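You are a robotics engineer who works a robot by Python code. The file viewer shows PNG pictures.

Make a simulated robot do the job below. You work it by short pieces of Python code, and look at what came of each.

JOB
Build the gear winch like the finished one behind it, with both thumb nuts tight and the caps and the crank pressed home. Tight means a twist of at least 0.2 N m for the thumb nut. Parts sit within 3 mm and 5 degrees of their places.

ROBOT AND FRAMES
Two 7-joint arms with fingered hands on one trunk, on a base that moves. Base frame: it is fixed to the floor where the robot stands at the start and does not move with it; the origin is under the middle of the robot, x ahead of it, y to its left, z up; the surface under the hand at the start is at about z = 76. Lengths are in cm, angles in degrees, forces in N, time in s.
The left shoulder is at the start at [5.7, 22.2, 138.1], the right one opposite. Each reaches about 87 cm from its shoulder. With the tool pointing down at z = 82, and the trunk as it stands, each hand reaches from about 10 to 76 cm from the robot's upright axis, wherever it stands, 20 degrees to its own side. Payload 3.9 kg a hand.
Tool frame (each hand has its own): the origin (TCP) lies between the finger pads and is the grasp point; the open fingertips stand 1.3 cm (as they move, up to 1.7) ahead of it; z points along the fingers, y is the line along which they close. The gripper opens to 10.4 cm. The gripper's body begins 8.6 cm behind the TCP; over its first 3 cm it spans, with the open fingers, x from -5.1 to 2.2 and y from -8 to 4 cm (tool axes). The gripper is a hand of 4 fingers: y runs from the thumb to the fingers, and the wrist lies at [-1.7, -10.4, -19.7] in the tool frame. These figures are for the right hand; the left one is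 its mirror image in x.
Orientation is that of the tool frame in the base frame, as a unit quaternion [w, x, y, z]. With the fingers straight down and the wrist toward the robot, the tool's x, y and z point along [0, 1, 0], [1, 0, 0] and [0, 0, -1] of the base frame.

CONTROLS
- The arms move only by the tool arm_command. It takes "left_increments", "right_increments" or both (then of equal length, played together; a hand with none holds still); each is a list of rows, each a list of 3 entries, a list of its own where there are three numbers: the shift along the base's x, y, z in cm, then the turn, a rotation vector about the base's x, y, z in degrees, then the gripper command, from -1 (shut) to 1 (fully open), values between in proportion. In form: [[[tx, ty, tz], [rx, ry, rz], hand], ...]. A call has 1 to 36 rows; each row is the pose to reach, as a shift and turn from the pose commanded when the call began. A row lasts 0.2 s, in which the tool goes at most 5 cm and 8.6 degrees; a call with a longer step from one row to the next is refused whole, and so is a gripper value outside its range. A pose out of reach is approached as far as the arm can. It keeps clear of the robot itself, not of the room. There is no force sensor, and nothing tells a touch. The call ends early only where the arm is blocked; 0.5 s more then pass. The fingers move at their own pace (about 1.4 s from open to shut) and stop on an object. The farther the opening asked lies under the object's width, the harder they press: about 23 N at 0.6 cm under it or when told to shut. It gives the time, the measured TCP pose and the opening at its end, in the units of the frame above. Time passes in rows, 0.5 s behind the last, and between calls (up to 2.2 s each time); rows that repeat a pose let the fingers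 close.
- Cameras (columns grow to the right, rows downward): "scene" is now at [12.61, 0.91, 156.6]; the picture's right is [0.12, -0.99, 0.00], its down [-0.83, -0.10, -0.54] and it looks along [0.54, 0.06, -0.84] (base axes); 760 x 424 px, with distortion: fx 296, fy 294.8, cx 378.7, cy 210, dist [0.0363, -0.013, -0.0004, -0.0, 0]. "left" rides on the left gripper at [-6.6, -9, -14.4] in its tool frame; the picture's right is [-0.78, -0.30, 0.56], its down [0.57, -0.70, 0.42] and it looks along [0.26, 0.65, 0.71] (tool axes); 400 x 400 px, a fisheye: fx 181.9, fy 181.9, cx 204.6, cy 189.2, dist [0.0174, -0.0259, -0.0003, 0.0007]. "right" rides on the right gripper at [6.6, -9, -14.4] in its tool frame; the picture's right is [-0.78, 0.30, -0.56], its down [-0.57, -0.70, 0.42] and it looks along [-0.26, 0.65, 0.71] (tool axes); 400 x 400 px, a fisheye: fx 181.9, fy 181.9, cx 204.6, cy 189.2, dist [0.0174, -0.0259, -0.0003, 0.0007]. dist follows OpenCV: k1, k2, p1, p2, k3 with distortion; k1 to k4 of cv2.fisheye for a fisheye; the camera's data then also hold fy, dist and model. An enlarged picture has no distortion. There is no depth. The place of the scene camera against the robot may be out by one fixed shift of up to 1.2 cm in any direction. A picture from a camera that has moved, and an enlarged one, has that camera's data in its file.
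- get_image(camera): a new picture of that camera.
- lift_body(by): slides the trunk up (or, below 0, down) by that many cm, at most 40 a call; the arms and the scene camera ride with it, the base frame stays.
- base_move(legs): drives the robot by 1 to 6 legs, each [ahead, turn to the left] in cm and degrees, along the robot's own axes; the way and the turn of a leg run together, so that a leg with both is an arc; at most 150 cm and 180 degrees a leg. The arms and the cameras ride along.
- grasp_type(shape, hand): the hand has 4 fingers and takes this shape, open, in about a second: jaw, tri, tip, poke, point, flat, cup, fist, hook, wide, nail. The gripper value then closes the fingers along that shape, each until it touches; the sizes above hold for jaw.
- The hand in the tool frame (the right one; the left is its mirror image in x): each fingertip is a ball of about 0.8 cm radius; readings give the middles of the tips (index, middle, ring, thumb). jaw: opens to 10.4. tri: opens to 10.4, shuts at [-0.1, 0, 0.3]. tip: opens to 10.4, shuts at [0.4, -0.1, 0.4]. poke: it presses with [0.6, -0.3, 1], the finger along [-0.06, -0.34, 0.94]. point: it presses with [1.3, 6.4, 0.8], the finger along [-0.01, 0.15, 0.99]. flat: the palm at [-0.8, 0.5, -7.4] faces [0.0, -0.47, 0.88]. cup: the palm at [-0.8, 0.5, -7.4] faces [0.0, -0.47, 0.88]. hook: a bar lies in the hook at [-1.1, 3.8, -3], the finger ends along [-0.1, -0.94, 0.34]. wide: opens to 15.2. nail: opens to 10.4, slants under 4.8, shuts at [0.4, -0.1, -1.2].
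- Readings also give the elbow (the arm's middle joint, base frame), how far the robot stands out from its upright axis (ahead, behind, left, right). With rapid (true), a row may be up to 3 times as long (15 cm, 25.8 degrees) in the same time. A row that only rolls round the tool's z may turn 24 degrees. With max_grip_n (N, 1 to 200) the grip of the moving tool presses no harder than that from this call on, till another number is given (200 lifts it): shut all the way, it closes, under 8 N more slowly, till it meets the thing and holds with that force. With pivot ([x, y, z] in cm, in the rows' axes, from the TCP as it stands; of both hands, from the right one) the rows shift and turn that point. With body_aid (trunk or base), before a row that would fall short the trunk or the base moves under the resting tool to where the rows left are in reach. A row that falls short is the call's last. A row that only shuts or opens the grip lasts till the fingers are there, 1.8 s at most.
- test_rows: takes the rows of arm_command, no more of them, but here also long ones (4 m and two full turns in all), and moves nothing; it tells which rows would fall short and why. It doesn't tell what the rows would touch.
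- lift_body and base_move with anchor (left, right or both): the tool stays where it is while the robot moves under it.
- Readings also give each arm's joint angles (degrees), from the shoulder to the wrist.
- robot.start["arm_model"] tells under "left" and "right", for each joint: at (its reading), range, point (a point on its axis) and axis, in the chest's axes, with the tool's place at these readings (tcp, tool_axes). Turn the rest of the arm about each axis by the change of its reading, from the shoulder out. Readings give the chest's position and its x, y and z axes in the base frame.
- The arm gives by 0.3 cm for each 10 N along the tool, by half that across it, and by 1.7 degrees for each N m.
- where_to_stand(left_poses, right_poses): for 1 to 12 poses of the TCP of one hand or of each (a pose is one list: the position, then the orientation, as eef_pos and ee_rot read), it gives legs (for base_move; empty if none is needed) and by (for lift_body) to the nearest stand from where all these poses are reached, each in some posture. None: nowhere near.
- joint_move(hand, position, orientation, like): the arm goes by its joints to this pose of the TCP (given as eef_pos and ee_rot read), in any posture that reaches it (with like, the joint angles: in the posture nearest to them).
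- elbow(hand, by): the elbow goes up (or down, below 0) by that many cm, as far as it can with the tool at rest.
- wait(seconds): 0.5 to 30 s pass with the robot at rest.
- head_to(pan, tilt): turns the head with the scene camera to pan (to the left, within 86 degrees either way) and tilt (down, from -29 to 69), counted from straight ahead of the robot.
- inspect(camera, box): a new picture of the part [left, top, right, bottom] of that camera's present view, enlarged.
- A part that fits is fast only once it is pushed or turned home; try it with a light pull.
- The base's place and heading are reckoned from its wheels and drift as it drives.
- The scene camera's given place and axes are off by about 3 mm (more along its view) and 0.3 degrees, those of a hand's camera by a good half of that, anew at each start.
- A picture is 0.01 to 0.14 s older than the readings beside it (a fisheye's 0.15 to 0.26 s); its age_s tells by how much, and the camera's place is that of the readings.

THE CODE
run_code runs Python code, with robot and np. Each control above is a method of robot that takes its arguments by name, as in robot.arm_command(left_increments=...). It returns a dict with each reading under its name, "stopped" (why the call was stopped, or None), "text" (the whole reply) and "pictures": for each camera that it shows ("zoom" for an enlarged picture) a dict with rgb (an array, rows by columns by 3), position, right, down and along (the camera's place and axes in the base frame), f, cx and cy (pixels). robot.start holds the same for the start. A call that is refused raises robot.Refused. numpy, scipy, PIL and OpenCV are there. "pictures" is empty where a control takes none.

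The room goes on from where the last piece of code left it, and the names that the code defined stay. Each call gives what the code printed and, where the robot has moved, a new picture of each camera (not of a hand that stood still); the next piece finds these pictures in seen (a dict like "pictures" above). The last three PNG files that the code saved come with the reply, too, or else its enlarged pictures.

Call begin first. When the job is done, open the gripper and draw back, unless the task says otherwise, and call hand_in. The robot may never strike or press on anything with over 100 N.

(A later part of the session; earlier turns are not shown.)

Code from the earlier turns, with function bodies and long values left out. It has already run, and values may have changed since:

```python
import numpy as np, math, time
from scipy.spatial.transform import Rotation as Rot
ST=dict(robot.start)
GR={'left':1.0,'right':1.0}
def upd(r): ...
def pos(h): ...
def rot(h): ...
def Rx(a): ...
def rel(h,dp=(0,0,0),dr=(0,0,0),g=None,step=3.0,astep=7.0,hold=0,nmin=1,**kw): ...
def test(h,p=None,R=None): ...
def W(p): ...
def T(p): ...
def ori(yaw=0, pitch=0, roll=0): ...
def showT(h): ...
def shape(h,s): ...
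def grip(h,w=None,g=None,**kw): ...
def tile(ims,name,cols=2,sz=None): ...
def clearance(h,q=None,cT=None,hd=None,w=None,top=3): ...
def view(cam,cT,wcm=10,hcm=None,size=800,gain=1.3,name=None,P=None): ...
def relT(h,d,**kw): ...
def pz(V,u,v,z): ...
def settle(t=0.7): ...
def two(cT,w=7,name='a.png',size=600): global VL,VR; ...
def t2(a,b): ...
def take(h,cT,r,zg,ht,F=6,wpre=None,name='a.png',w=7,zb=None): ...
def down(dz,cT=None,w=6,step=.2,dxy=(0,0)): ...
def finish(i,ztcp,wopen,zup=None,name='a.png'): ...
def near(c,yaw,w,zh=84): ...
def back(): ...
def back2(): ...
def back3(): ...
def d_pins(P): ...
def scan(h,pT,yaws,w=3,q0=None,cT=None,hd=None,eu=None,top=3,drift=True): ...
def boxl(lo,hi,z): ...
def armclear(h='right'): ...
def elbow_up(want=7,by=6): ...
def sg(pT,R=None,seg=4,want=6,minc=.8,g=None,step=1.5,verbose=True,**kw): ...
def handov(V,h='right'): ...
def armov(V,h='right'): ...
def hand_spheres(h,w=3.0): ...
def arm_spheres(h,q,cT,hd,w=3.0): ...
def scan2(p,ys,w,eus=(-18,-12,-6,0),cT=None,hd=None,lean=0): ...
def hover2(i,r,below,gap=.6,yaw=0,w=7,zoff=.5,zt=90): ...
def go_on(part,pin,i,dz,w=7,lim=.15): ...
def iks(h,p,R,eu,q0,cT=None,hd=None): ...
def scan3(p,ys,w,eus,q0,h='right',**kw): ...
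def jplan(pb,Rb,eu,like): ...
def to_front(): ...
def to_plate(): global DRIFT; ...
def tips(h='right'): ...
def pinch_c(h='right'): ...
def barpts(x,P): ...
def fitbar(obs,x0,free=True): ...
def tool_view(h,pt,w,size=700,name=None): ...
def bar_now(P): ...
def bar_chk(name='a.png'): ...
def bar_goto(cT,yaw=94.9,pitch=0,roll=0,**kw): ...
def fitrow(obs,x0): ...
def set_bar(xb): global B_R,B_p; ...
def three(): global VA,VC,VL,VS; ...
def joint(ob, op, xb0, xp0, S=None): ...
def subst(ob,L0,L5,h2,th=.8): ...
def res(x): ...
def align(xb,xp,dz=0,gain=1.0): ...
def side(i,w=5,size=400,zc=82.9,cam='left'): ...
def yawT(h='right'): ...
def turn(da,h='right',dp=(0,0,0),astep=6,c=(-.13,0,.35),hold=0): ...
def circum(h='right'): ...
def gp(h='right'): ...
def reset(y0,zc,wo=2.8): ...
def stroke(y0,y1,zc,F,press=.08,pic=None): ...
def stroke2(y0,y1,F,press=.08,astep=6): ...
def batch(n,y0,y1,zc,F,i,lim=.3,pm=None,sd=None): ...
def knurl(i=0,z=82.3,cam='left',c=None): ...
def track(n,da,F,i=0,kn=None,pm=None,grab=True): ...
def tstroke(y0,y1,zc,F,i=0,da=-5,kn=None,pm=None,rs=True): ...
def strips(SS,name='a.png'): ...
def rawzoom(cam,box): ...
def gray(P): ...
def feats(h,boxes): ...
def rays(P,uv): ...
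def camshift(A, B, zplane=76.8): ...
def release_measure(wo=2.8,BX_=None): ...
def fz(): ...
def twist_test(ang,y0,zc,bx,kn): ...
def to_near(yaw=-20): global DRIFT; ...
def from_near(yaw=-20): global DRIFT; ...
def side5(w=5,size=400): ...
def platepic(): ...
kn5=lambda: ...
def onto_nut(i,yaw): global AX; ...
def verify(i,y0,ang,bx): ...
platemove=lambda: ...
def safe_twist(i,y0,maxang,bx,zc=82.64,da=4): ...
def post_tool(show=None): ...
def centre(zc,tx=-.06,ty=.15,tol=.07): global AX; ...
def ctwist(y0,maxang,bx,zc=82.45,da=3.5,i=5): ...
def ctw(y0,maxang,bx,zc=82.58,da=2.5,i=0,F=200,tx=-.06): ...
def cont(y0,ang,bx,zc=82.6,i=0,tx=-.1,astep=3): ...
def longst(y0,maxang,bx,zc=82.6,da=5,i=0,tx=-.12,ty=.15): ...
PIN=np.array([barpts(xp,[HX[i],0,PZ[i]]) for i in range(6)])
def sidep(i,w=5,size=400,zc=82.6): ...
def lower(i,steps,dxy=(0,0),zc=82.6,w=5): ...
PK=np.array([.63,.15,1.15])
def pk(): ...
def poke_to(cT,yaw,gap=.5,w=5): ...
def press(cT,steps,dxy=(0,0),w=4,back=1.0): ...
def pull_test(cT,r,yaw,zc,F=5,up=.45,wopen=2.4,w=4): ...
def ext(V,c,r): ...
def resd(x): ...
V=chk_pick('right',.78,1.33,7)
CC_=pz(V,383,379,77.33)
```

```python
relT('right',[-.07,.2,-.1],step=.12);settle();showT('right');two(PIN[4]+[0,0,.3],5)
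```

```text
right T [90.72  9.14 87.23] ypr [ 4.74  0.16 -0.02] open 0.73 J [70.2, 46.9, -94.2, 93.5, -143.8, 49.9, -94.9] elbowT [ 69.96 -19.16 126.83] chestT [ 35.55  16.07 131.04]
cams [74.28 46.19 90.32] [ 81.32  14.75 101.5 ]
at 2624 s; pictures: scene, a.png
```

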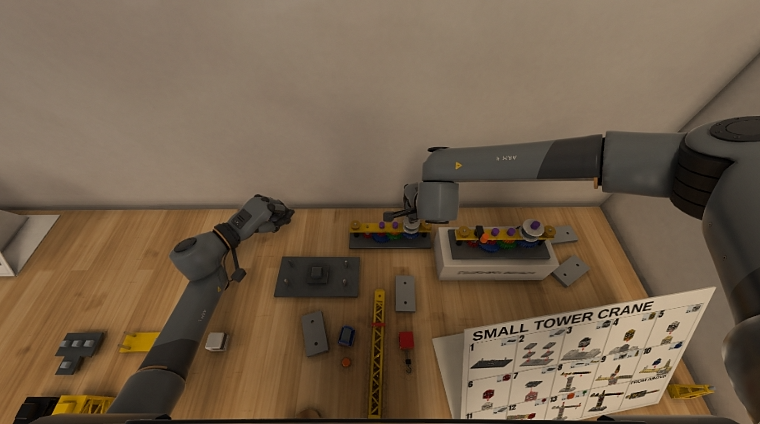

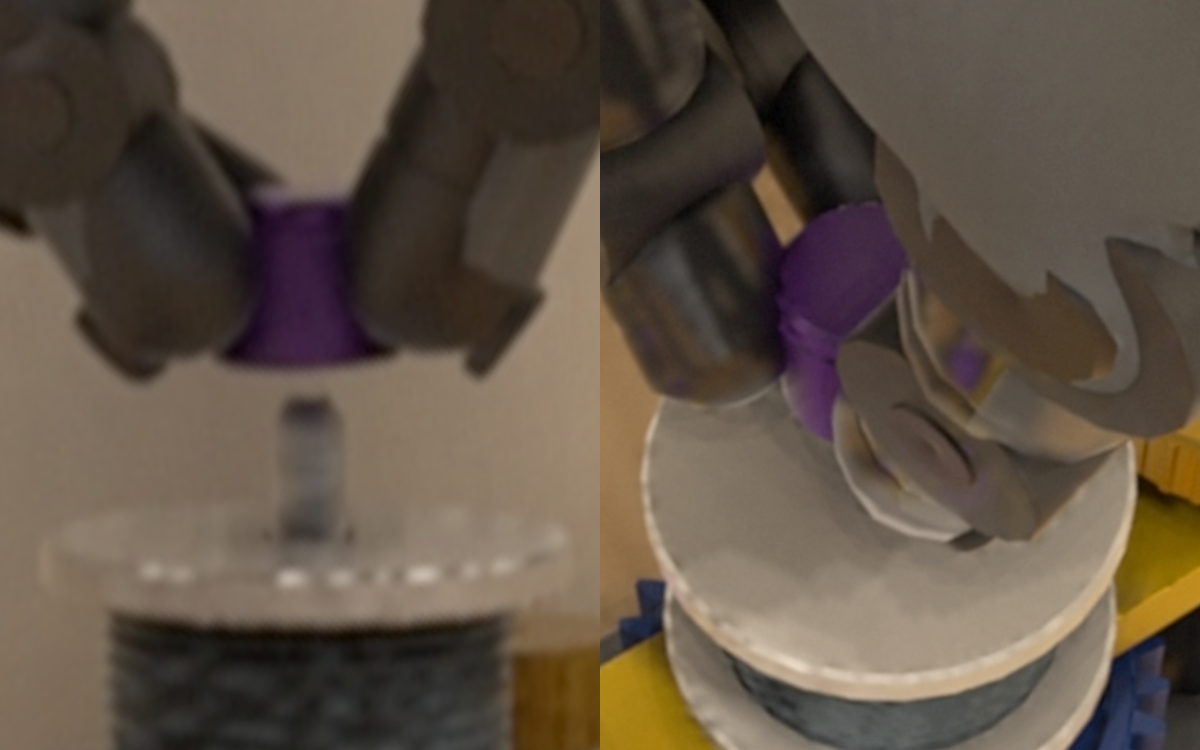

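```python
lower(4,(.4,.35,.3),dxy=(.01,-.05),zc=85.6)
```

```text
0.4 -0.46 [90.66  9.   86.77] 0.73
0.75 -0.93 [90.71  9.02 86.3 ] 0.73
1.05 -1.22 [90.73  9.09 86.01] 0.68
at 2629 s; pictures: scene, right, a.png
```

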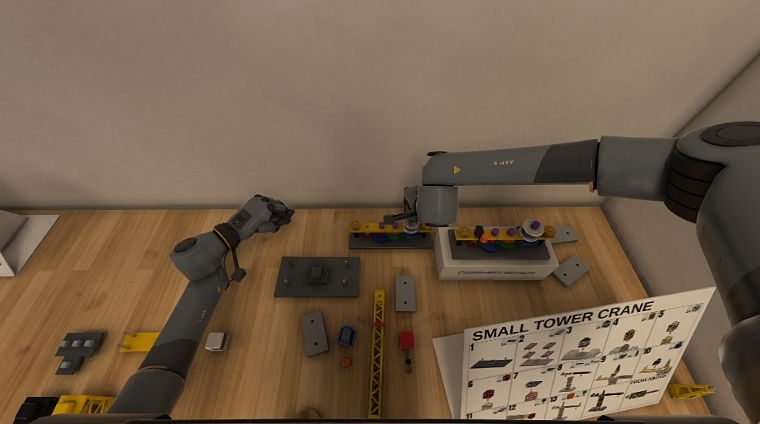

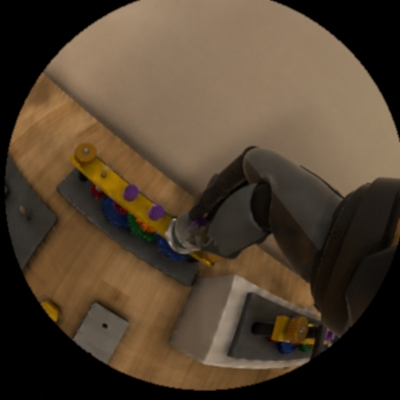

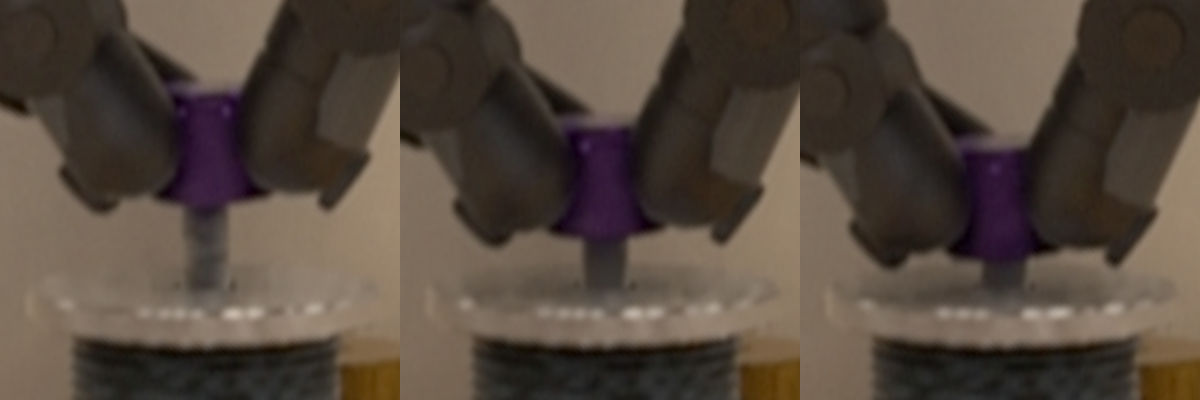

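```python
relT('right',[0,0,-.15],step=.12);settle();A=sidep(4,5,zc=85.6)
grip('right',2.4);settle();B=sidep(4,5,zc=85.6)
relT('right',[0,0,9],step=1);settle();C_=sidep(4,5,zc=85.6)
tile([A,B,C_],'b.png',3,400)
two(PIN[4]+[0,0,.2],5);showT('right')
```

```text
cams [74.29 46.19 90.32] [ 81.32  14.62 109.31]
right T [90.75  9.11 94.8 ] ypr [ 4.74  0.16 -0.02] open 2.52 J [77.0, 54.1, -91.8, 102.0, -135.1, 54.2, -99.3] elbowT [ 69.29 -21.19 131.62] chestT [ 35.55  16.07 131.04]
at 2635 s; pictures: scene, right, b.png, a.png
```

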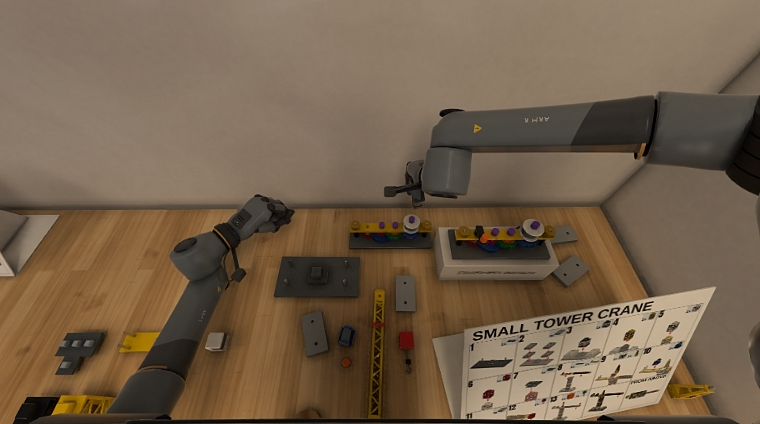

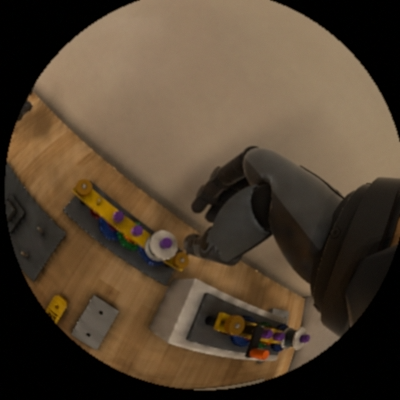

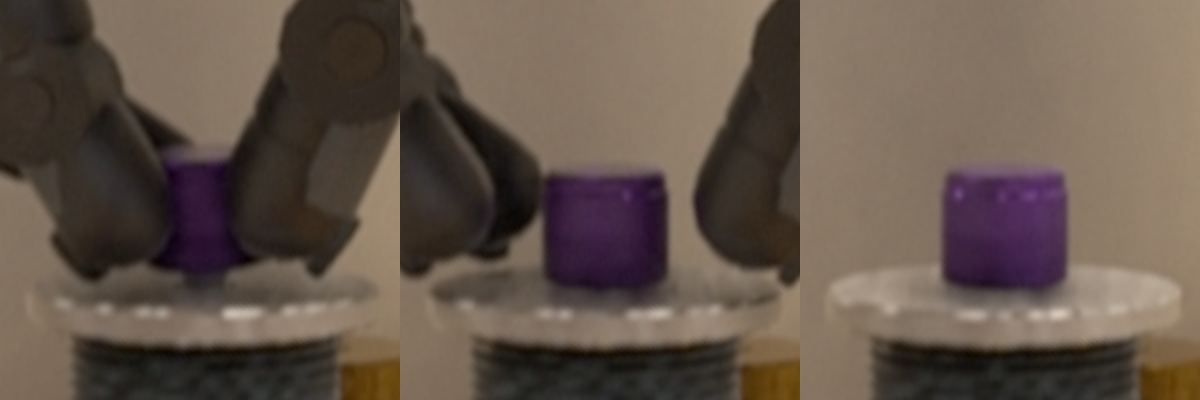

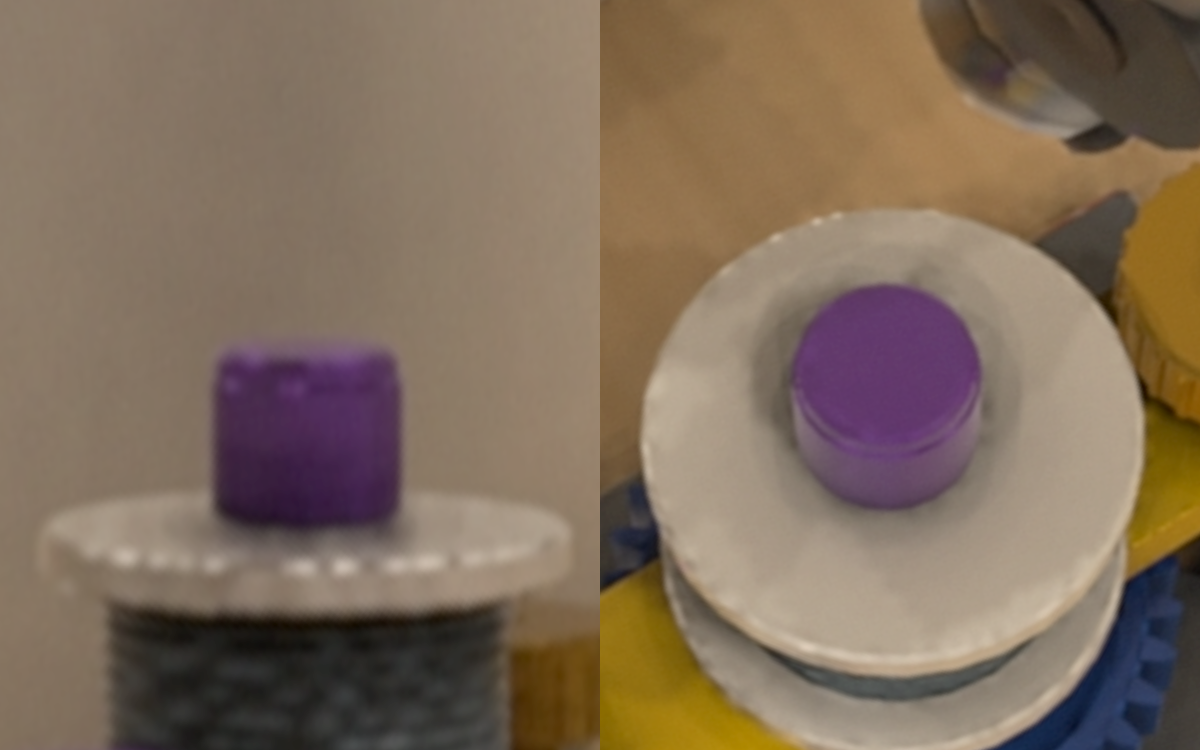

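```python
C4=t2((308,352),(887,364));print(C4)
shape('right','poke');grip('right',g=-1,max_grip_n=200);settle();print(ST['right_fingertips'],PK)
```

```text
(array([90.82,  8.69, 85.98]), 0.08)
[[0.59, -1.13, -0.19], [-1.06, -0.32, -4.65], [-3.05, -0.77, -5.41], [1.74, -0.15, -3.55]] [0.63 0.15 1.15]
at 2638 s; pictures: scene, right
```

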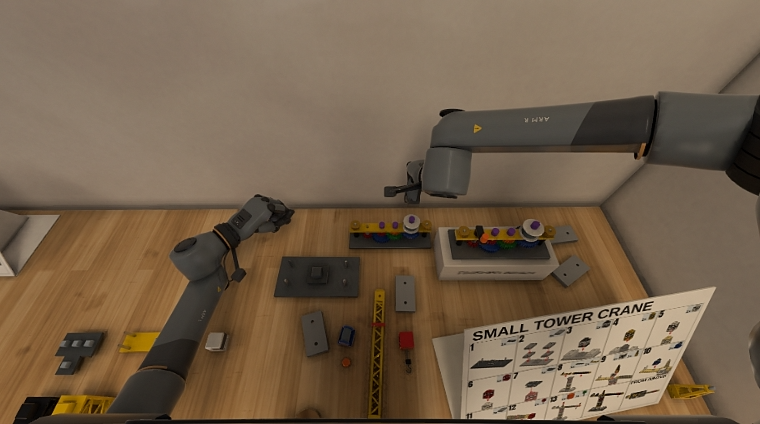

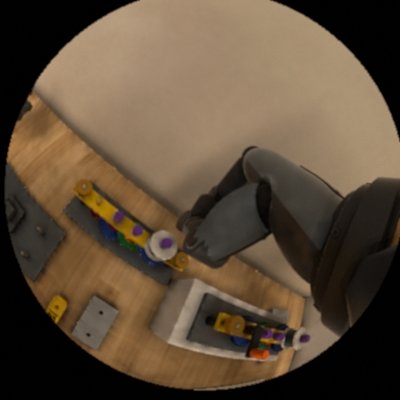

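```python
upd(robot.wait(seconds=1.5));print(ST['right_fingertips'],ST['right_opening'],GR)
V=view('left',T(pos('right'))+[0,0,1],12,12,700);tile([V],'a.png')
```

```text
[[0.59, -1.13, -0.19], [-1.06, -0.32, -4.65], [-3.05, -0.77, -5.41], [1.74, -0.15, -3.55]] 0.0 {'left': -1, 'right': -1}
at 2640 s; pictures: scene, a.png
```

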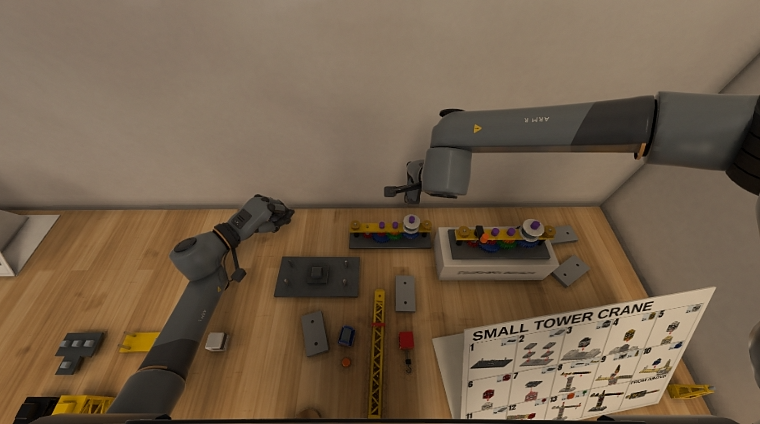

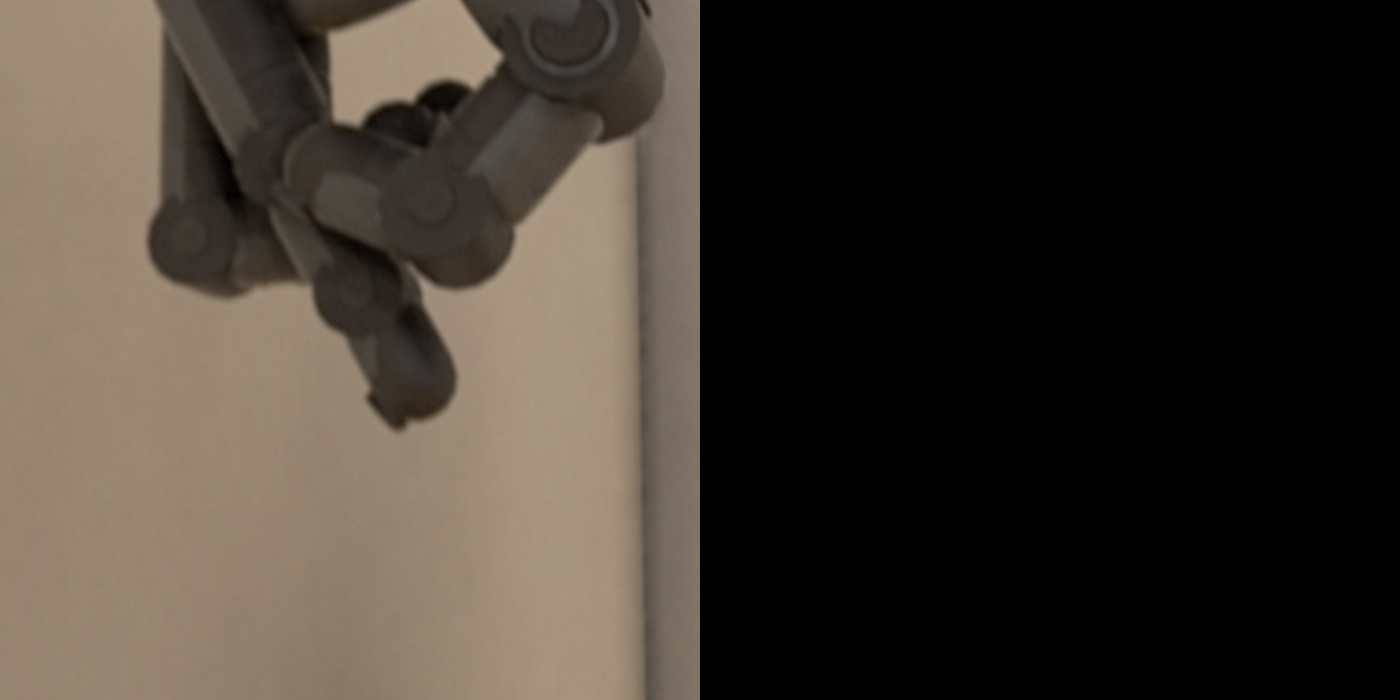

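```python
shape('right','poke');settle();print(ST['right_fingertips'],ST['right_opening'])
V1=view('left',T(pos('right'))+[0,0,1],12,12,500)
grip('right',g=-1,max_grip_n=200);settle();print(ST['right_fingertips'],ST['right_opening'])
V2=view('left',T(pos('right'))+[0,0,1],12,12,500);tile([V1,V2],'a.png')
```

```text
[[0.59, -1.13, -0.19], [-1.06, -0.32, -4.65], [-3.05, -0.77, -5.41], [1.74, -0.15, -3.55]] 0.0
[[0.59, -1.13, -0.19], [-1.06, -0.32, -4.65], [-3.05, -0.77, -5.41], [1.74, -0.15, -3.55]] 0.0
at 2643 s; pictures: scene, a.png
```

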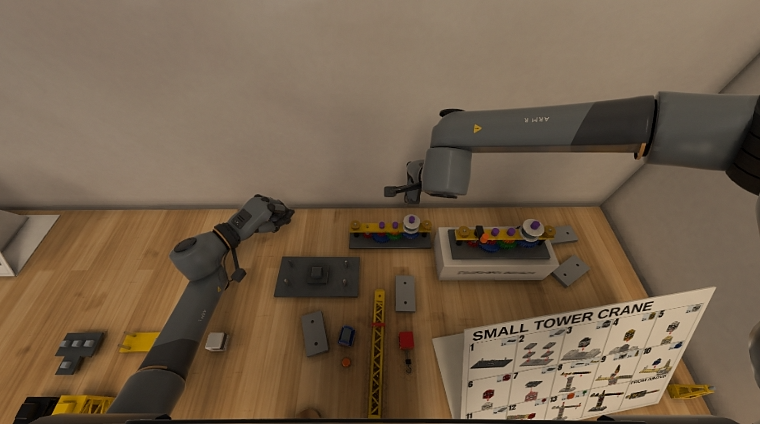

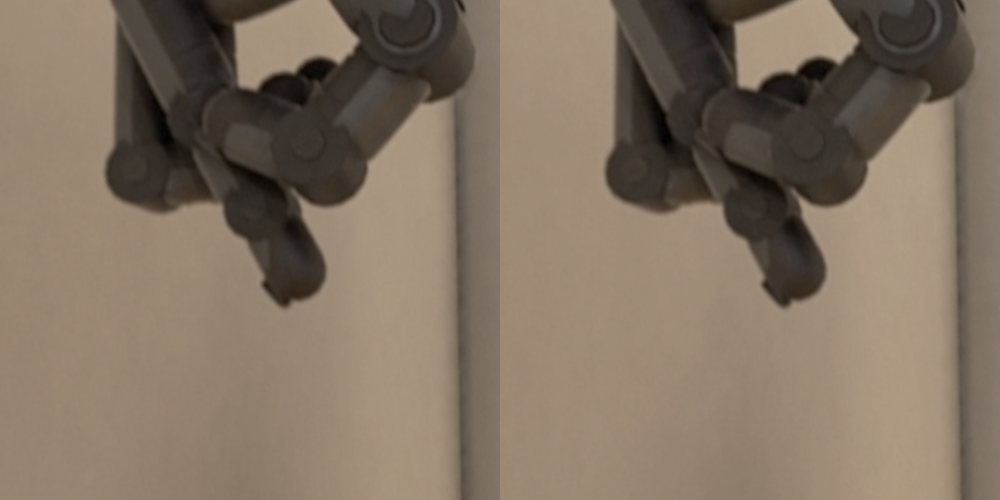

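```python
shape('right','tri');settle();print(ST['right_fingertips'],ST['right_opening'])
shape('right','poke');settle();print(ST['right_fingertips'],ST['right_opening'])
V1=view('left',T(pos('right'))+[0,0,1],12,12,500)
grip('right',g=-1,max_grip_n=200);settle();print(ST['right_fingertips'],ST['right_opening'])
V2=view('left',T(pos('right'))+[0,0,1],12,12,500);tile([V1,V2],'a.png')
```

```text
[[1.2, 5.52, 0.37], [-1.11, 6.01, 0.45], [-3.05, -0.77, -5.41], [0.05, -6.03, 0.16]] 10.26
[[0.69, -1.07, -0.16], [-1.09, -0.29, -4.58], [-2.95, -0.72, -5.39], [1.68, -0.18, -3.47]] 0.0
[[0.66, -1.12, -0.1], [-1.09, -0.29, -4.58], [-2.95, -0.72, -5.39], [1.68, -0.18, -3.47]] 0.0
at 2648 s; pictures: scene, a.png
```

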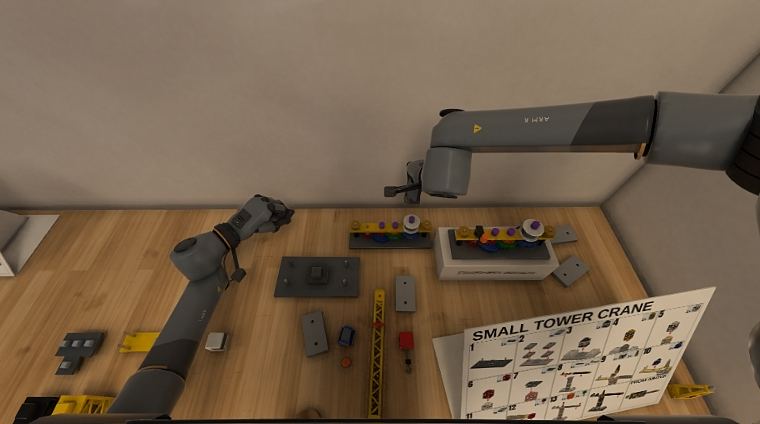

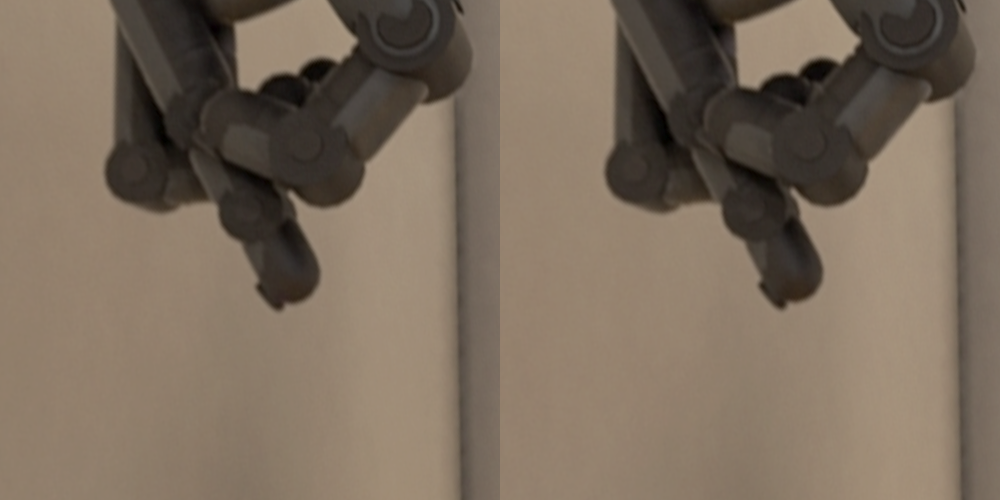

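```python
PK_old=PK.copy();PK=np.array(ST['right_fingertips'][0])+[0,.2,.95];print(PK)
C4=np.array([90.82,8.69,85.98])
poke_to(C4,20,gap=.7)
```

```text
[ 0.66 -0.92  0.85]
[90.91  8.49 86.59]
cams [74.29 46.19 90.32] [ 81.58  11.07 102.05]
at 2654 s; pictures: scene, right, a.png
```

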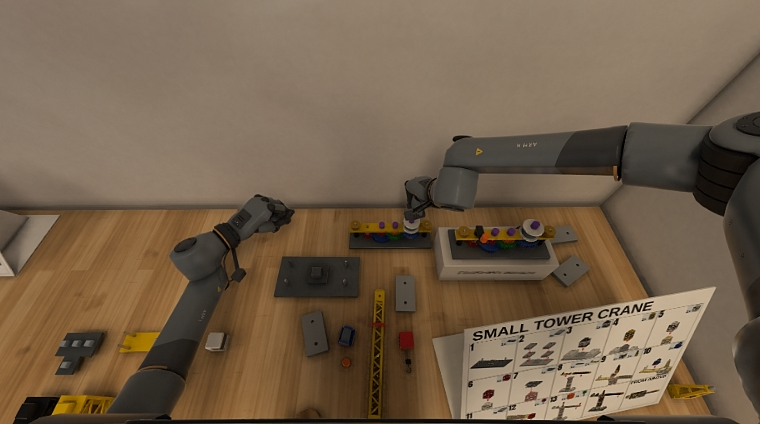

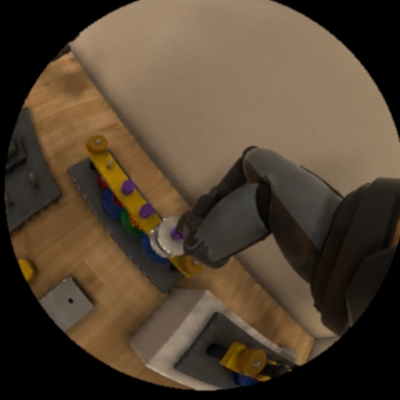

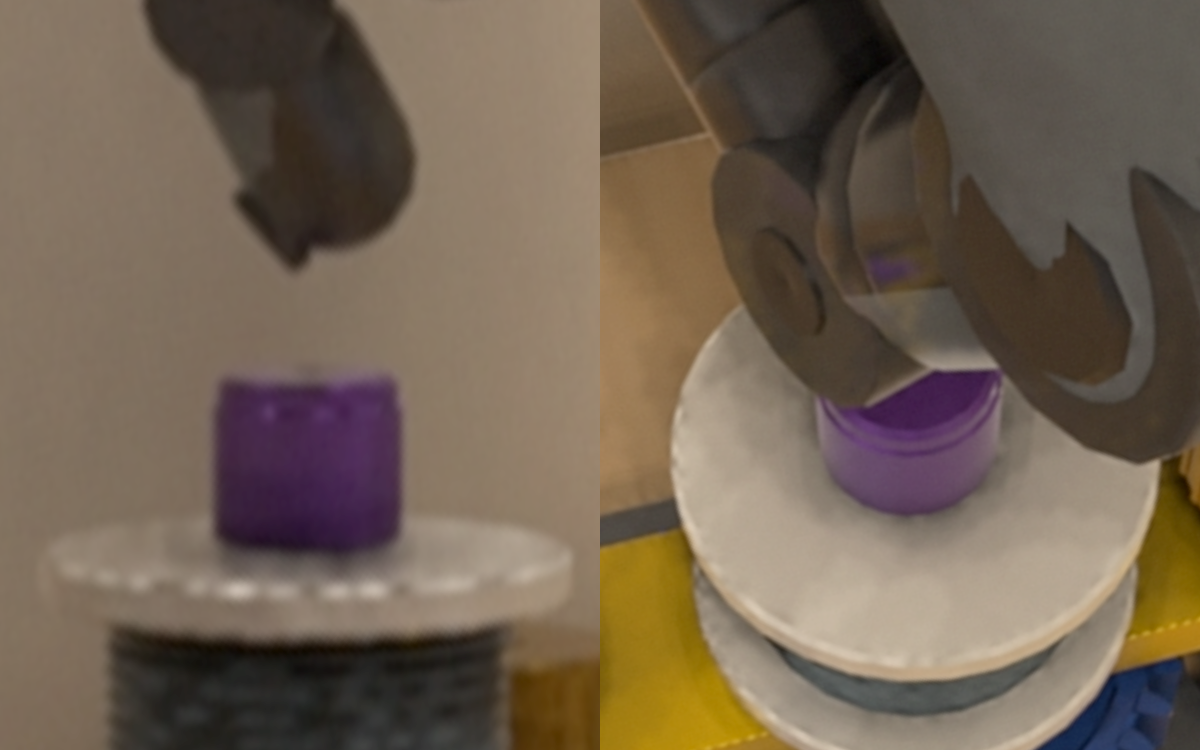

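```python
Vs=press(C4,(1.0,.45,.45),dxy=(-.1,.12))
```

```text
1.0 -0.77 [90.7   8.66 85.81] [0.63, -0.86, -0.07]
1.45 -0.68 [90.7   8.67 85.91] [0.57, -0.62, 0.03]
1.9 -0.74 [90.82  8.69 85.84] [0.58, -0.3, 0.02]
at 2663 s; pictures: scene, right, a.png
```

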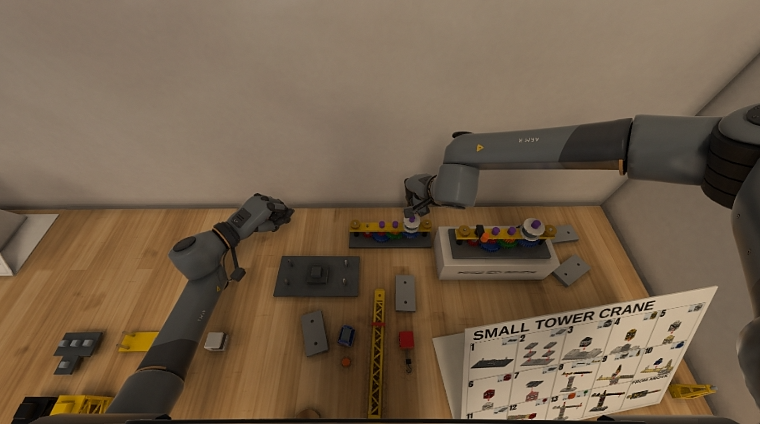

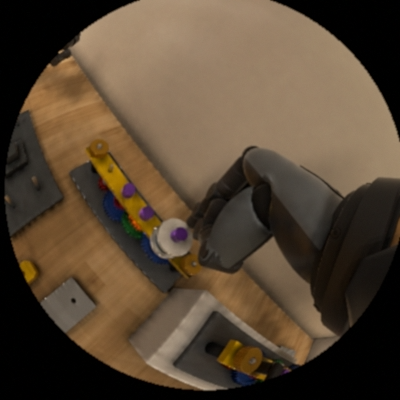

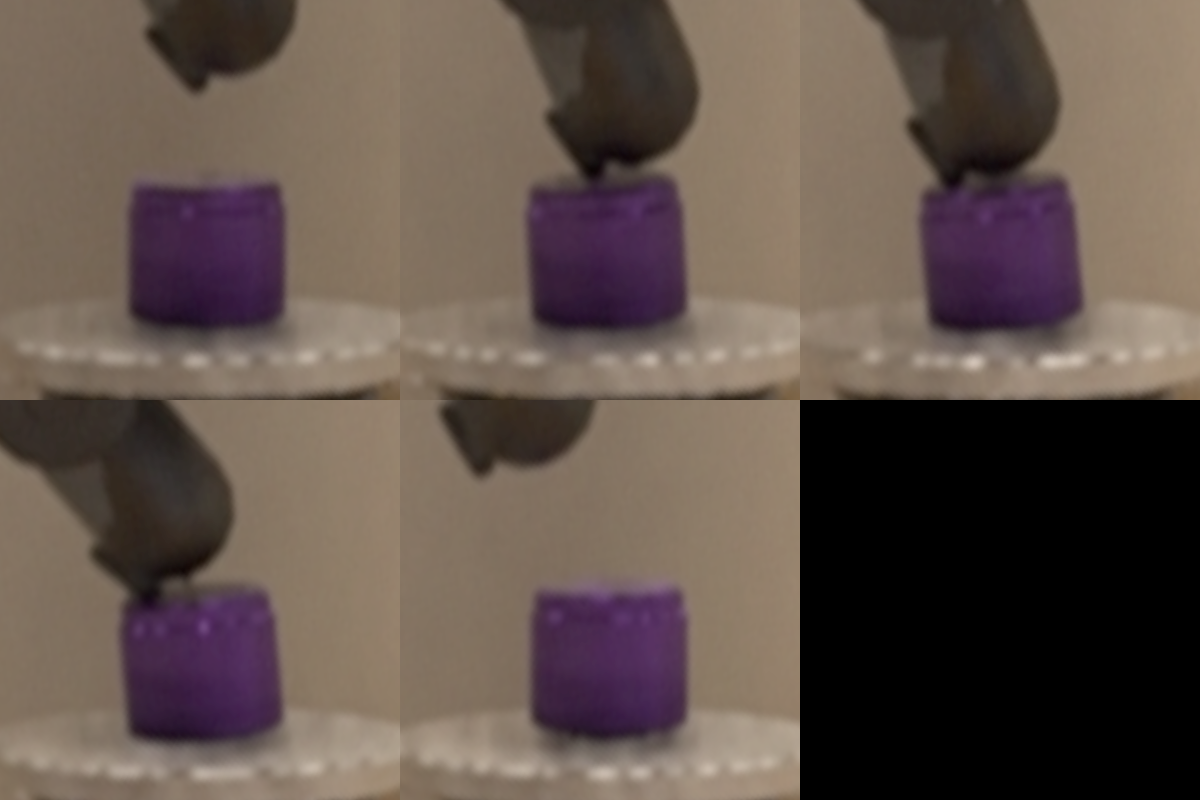

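```python
print(ST['right_fingertips'][0])
relT('right',[0,0,7],step=1.5);settle();two(C4,5,'b.png')
shape('right','tri');pull_test([90.82,8.69],.78,10,85.55)
```

```text
[0.68, 0.03, 0.3]
cams [74.28 46.15 90.29] [ 81.21  11.35 109.68]
0.25
rose 0.10999999999999943 0.26
at 2682 s; pictures: scene, right, b.png, a.png
```

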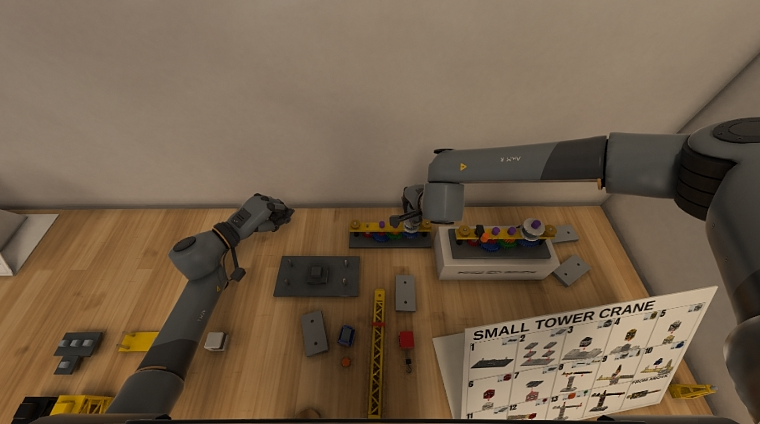

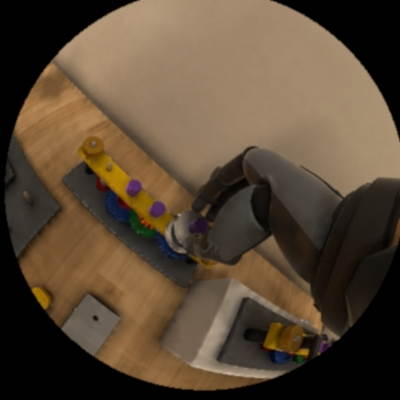

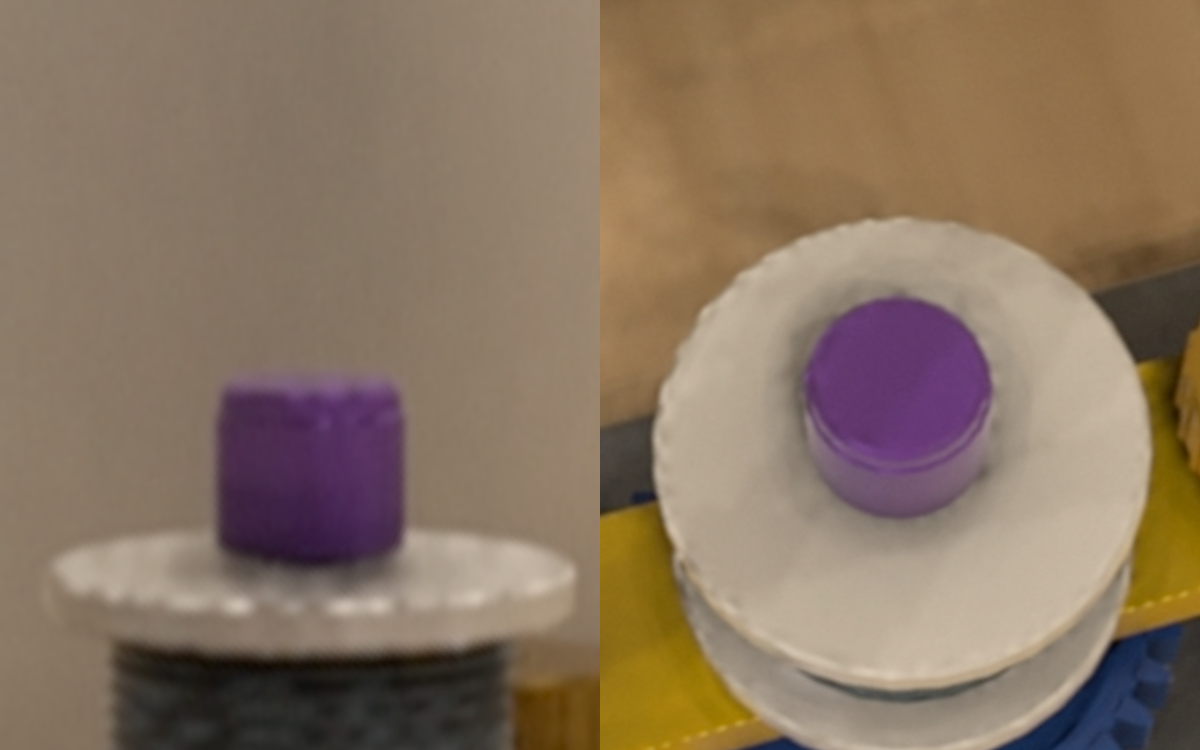

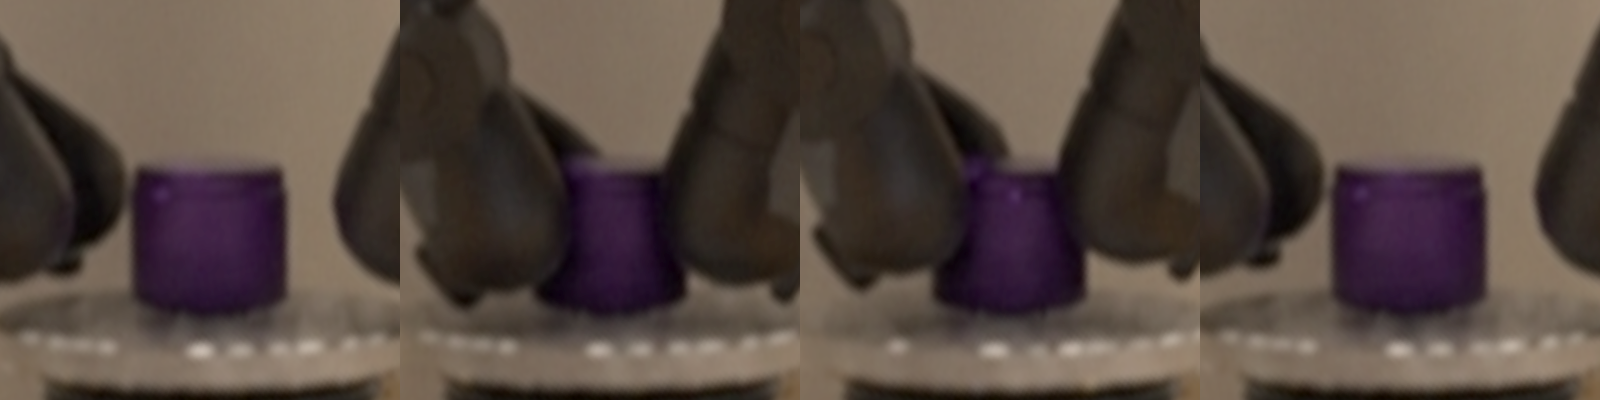

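```python
relT('right',[0,0,9],step=1.5);settle();showT('right')
A=view('scene',[90.85,8.65,84.5],9,9,600);B=view('scene',[85.5,-19.5,93.5],9,9,600)
Cc=view('scene',[48,30,80],20,20,600)
tile([A,B,Cc],'a.png',3,500)
```

```text
right T [90.58  8.94 94.89] ypr [ 9.9  -0.07  0.09] open 2.44 J [78.2, 56.0, -93.2, 102.3, -132.7, 49.5, -104.8] elbowT [ 68.85 -21.52 131.86] chestT [ 35.56  15.96 130.7 ]
at 2684 s; pictures: scene, right, a.png
```

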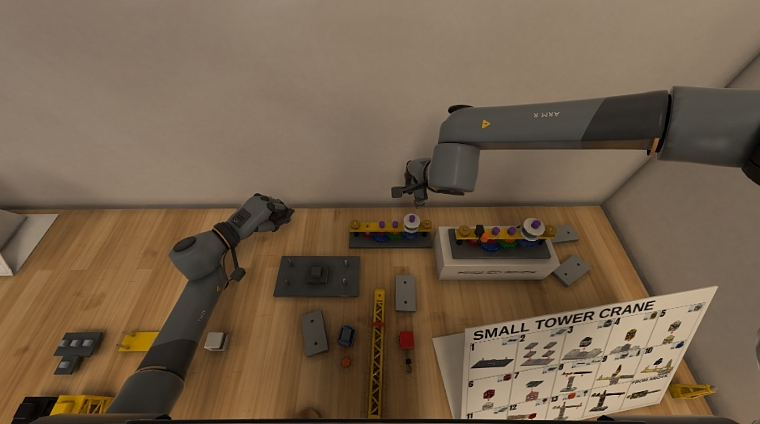

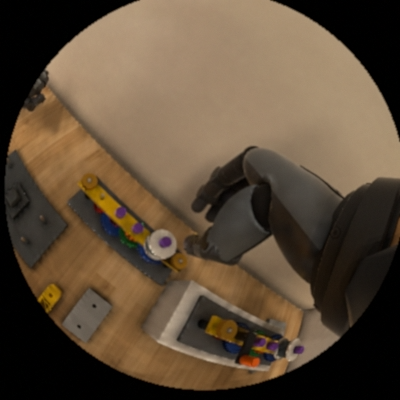

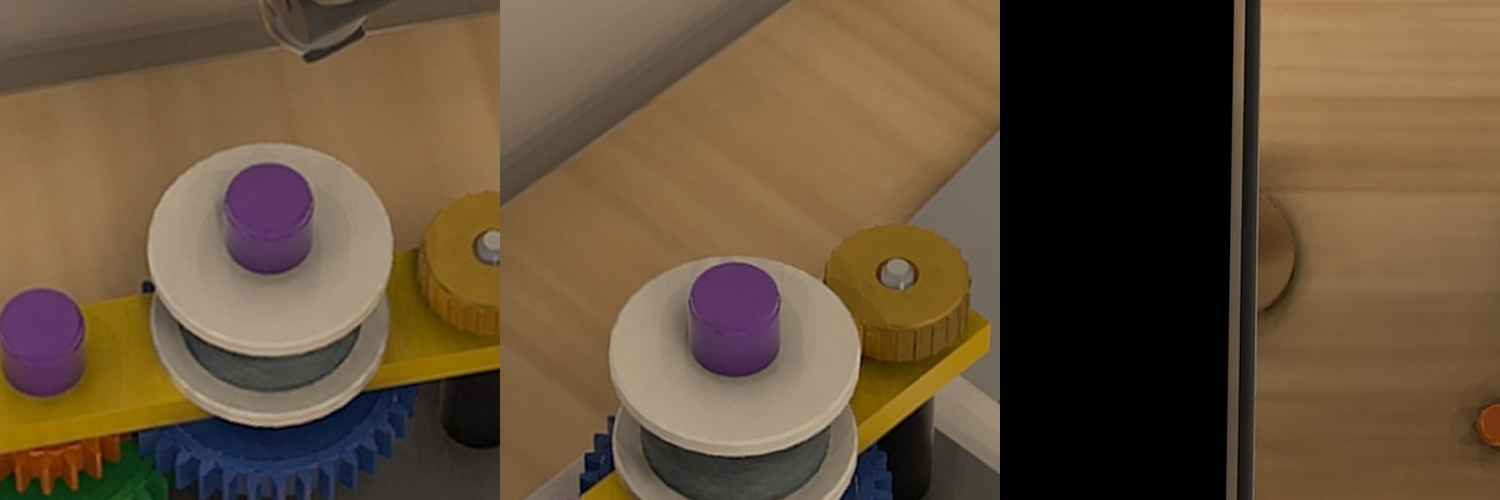

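```python
grip('right',5);to_near(-20);showT('left')
A=view('scene',[48,30,80],14,14,700);tile([A],'a.png',1,700)
```

```text
[13.38 15.68  1.1 ]
right T [ 66.32  14.72 104.76] ypr [-19.78  -0.18   0.15] open 4.91 J [83.1, 41.6, -86.4, 101.5, -129.1, 82.4, -75.3] elbowT [ 50.74 -15.23 136.78] chestT [ 14.    15.71 135.64]
left T [69.58 40.63 91.28] ypr [-38.21  45.11   0.1 ] open 0.0 J [-2.2, 19.5, -0.4, 67.9, -58.1, 48.0, 65.8] elbowT [ 21.87  47.71 108.17] chestT [ 14.    15.71 135.64]
at 2690 s; pictures: scene, right, left, a.png
```

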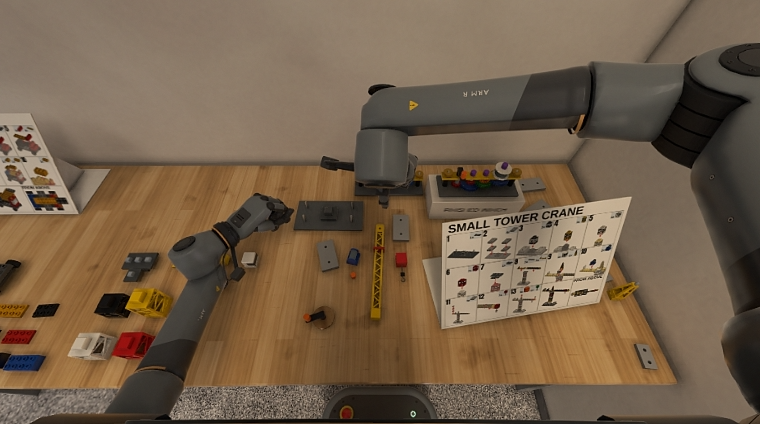

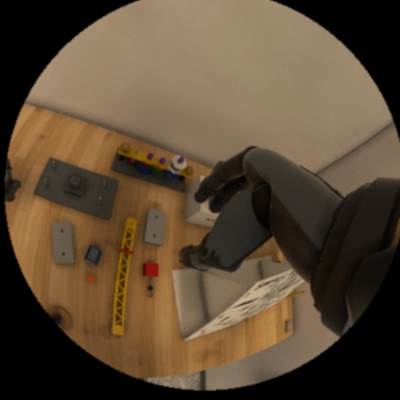

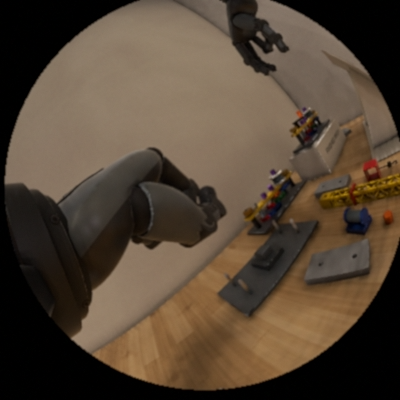

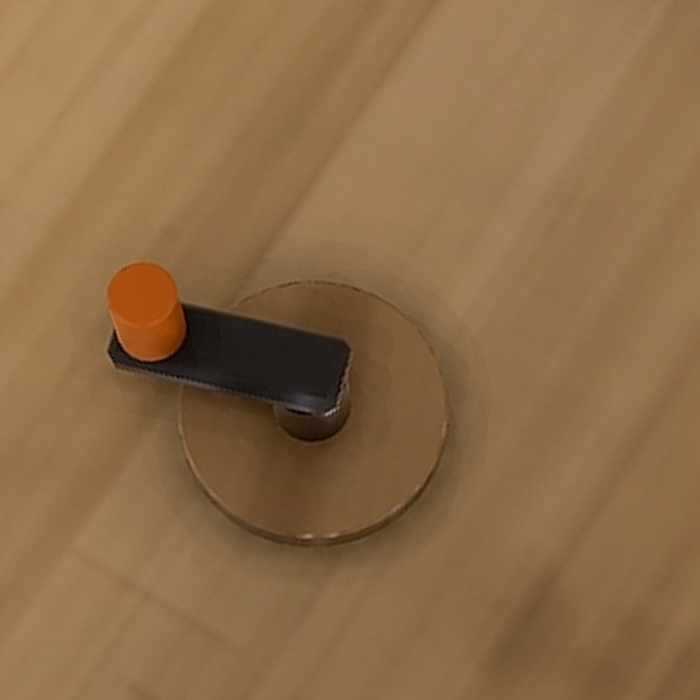

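```python
SC=A
sg([56,22,98],ori(-25),seg=5,step=2.5);settle();showT('right');print(clearance('right'))
V1=view('right',[47.5,30.5,79],10,10,800);tile([V1],'a.png',1,800);print(T(V1['position']))
```

```text
arm-sheet [22.9, 21.8, 20.9] [(14.4, 'sheet', 'hand9'), (26.1, 'stand', 'hand1'), (30.2, 'ped', 'hand4')]
right T [55.76 21.96 98.32] ypr [-24.91   0.07   0.09] open 4.91 J [78.4, 21.6, -90.3, 99.5, -134.2, 94.3, -55.1] elbowT [ 51.61  -6.33 131.12] chestT [ 13.53  15.59 135.67]
[(14.3, 'sheet', 'hand9'), (26.0, 'stand', 'hand1'), (30.1, 'ped', 'hand4')]
[ 50.37  31.42 112.82]
at 2693 s; pictures: scene, right, a.png
```

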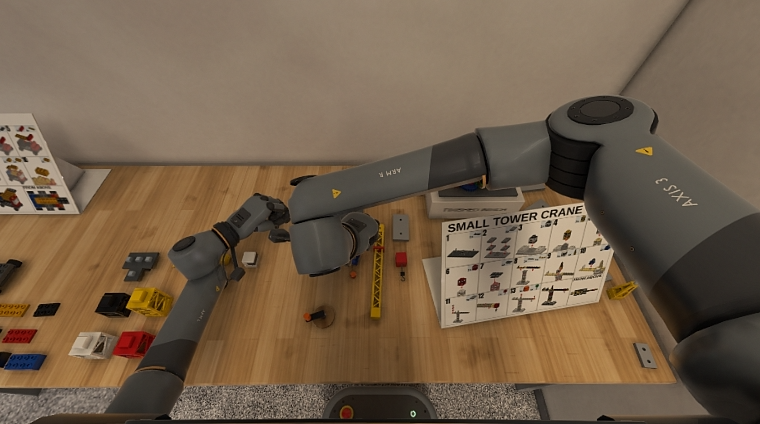

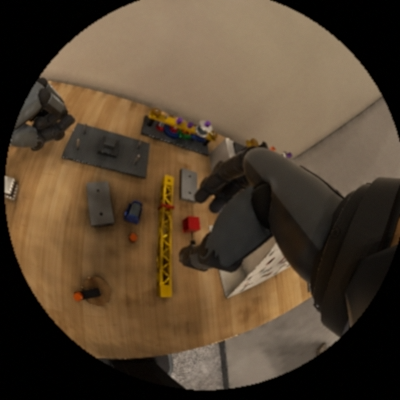

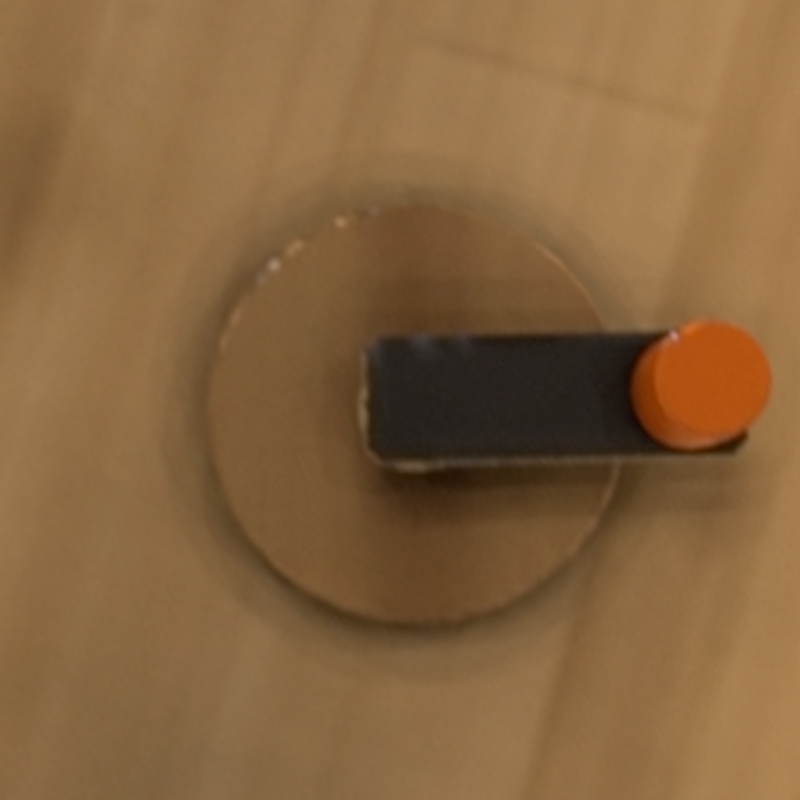

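```python
L_near=(T(pos('left')).copy(),rot('left'))
print(test('left',W(T(pos('left'))+[-14,14,1]),Rot.from_rotvec([0,0,-10],degrees=True)*rot('left')))
```

```text
every row is in reach
left fingertips at the last pose, as now bent (base frame): [[41.3, 65.4, 96.1], [42.4, 66.9, 96.0], [43.1, 68.8, 96.1], [43.8, 61.8, 95.0]]
at 2693 s; pictures: scene
```

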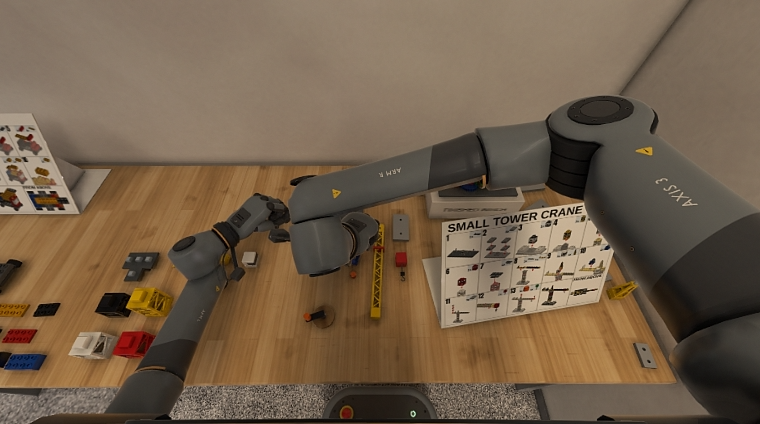

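```python
rel('left',W([-14,14,1]),[0,0,-10],step=2);settle();showT('left')
V2=view('left',[47.5,30.5,79],10,10,800);print(T(V2['position']));tile([V2],'a.png',1,800)
```

```text
left T [55.34 54.64 92.41] ypr [-48.48  45.19   0.09] open 0.0 J [-13.9, 35.0, 7.0, 63.9, -48.0, 74.9, 61.4] elbowT [ 15.72  54.83 112.29] chestT [ 13.49  15.76 135.58]
[39.32 62.8  96.41]
at 2697 s; pictures: scene, left, a.png
```

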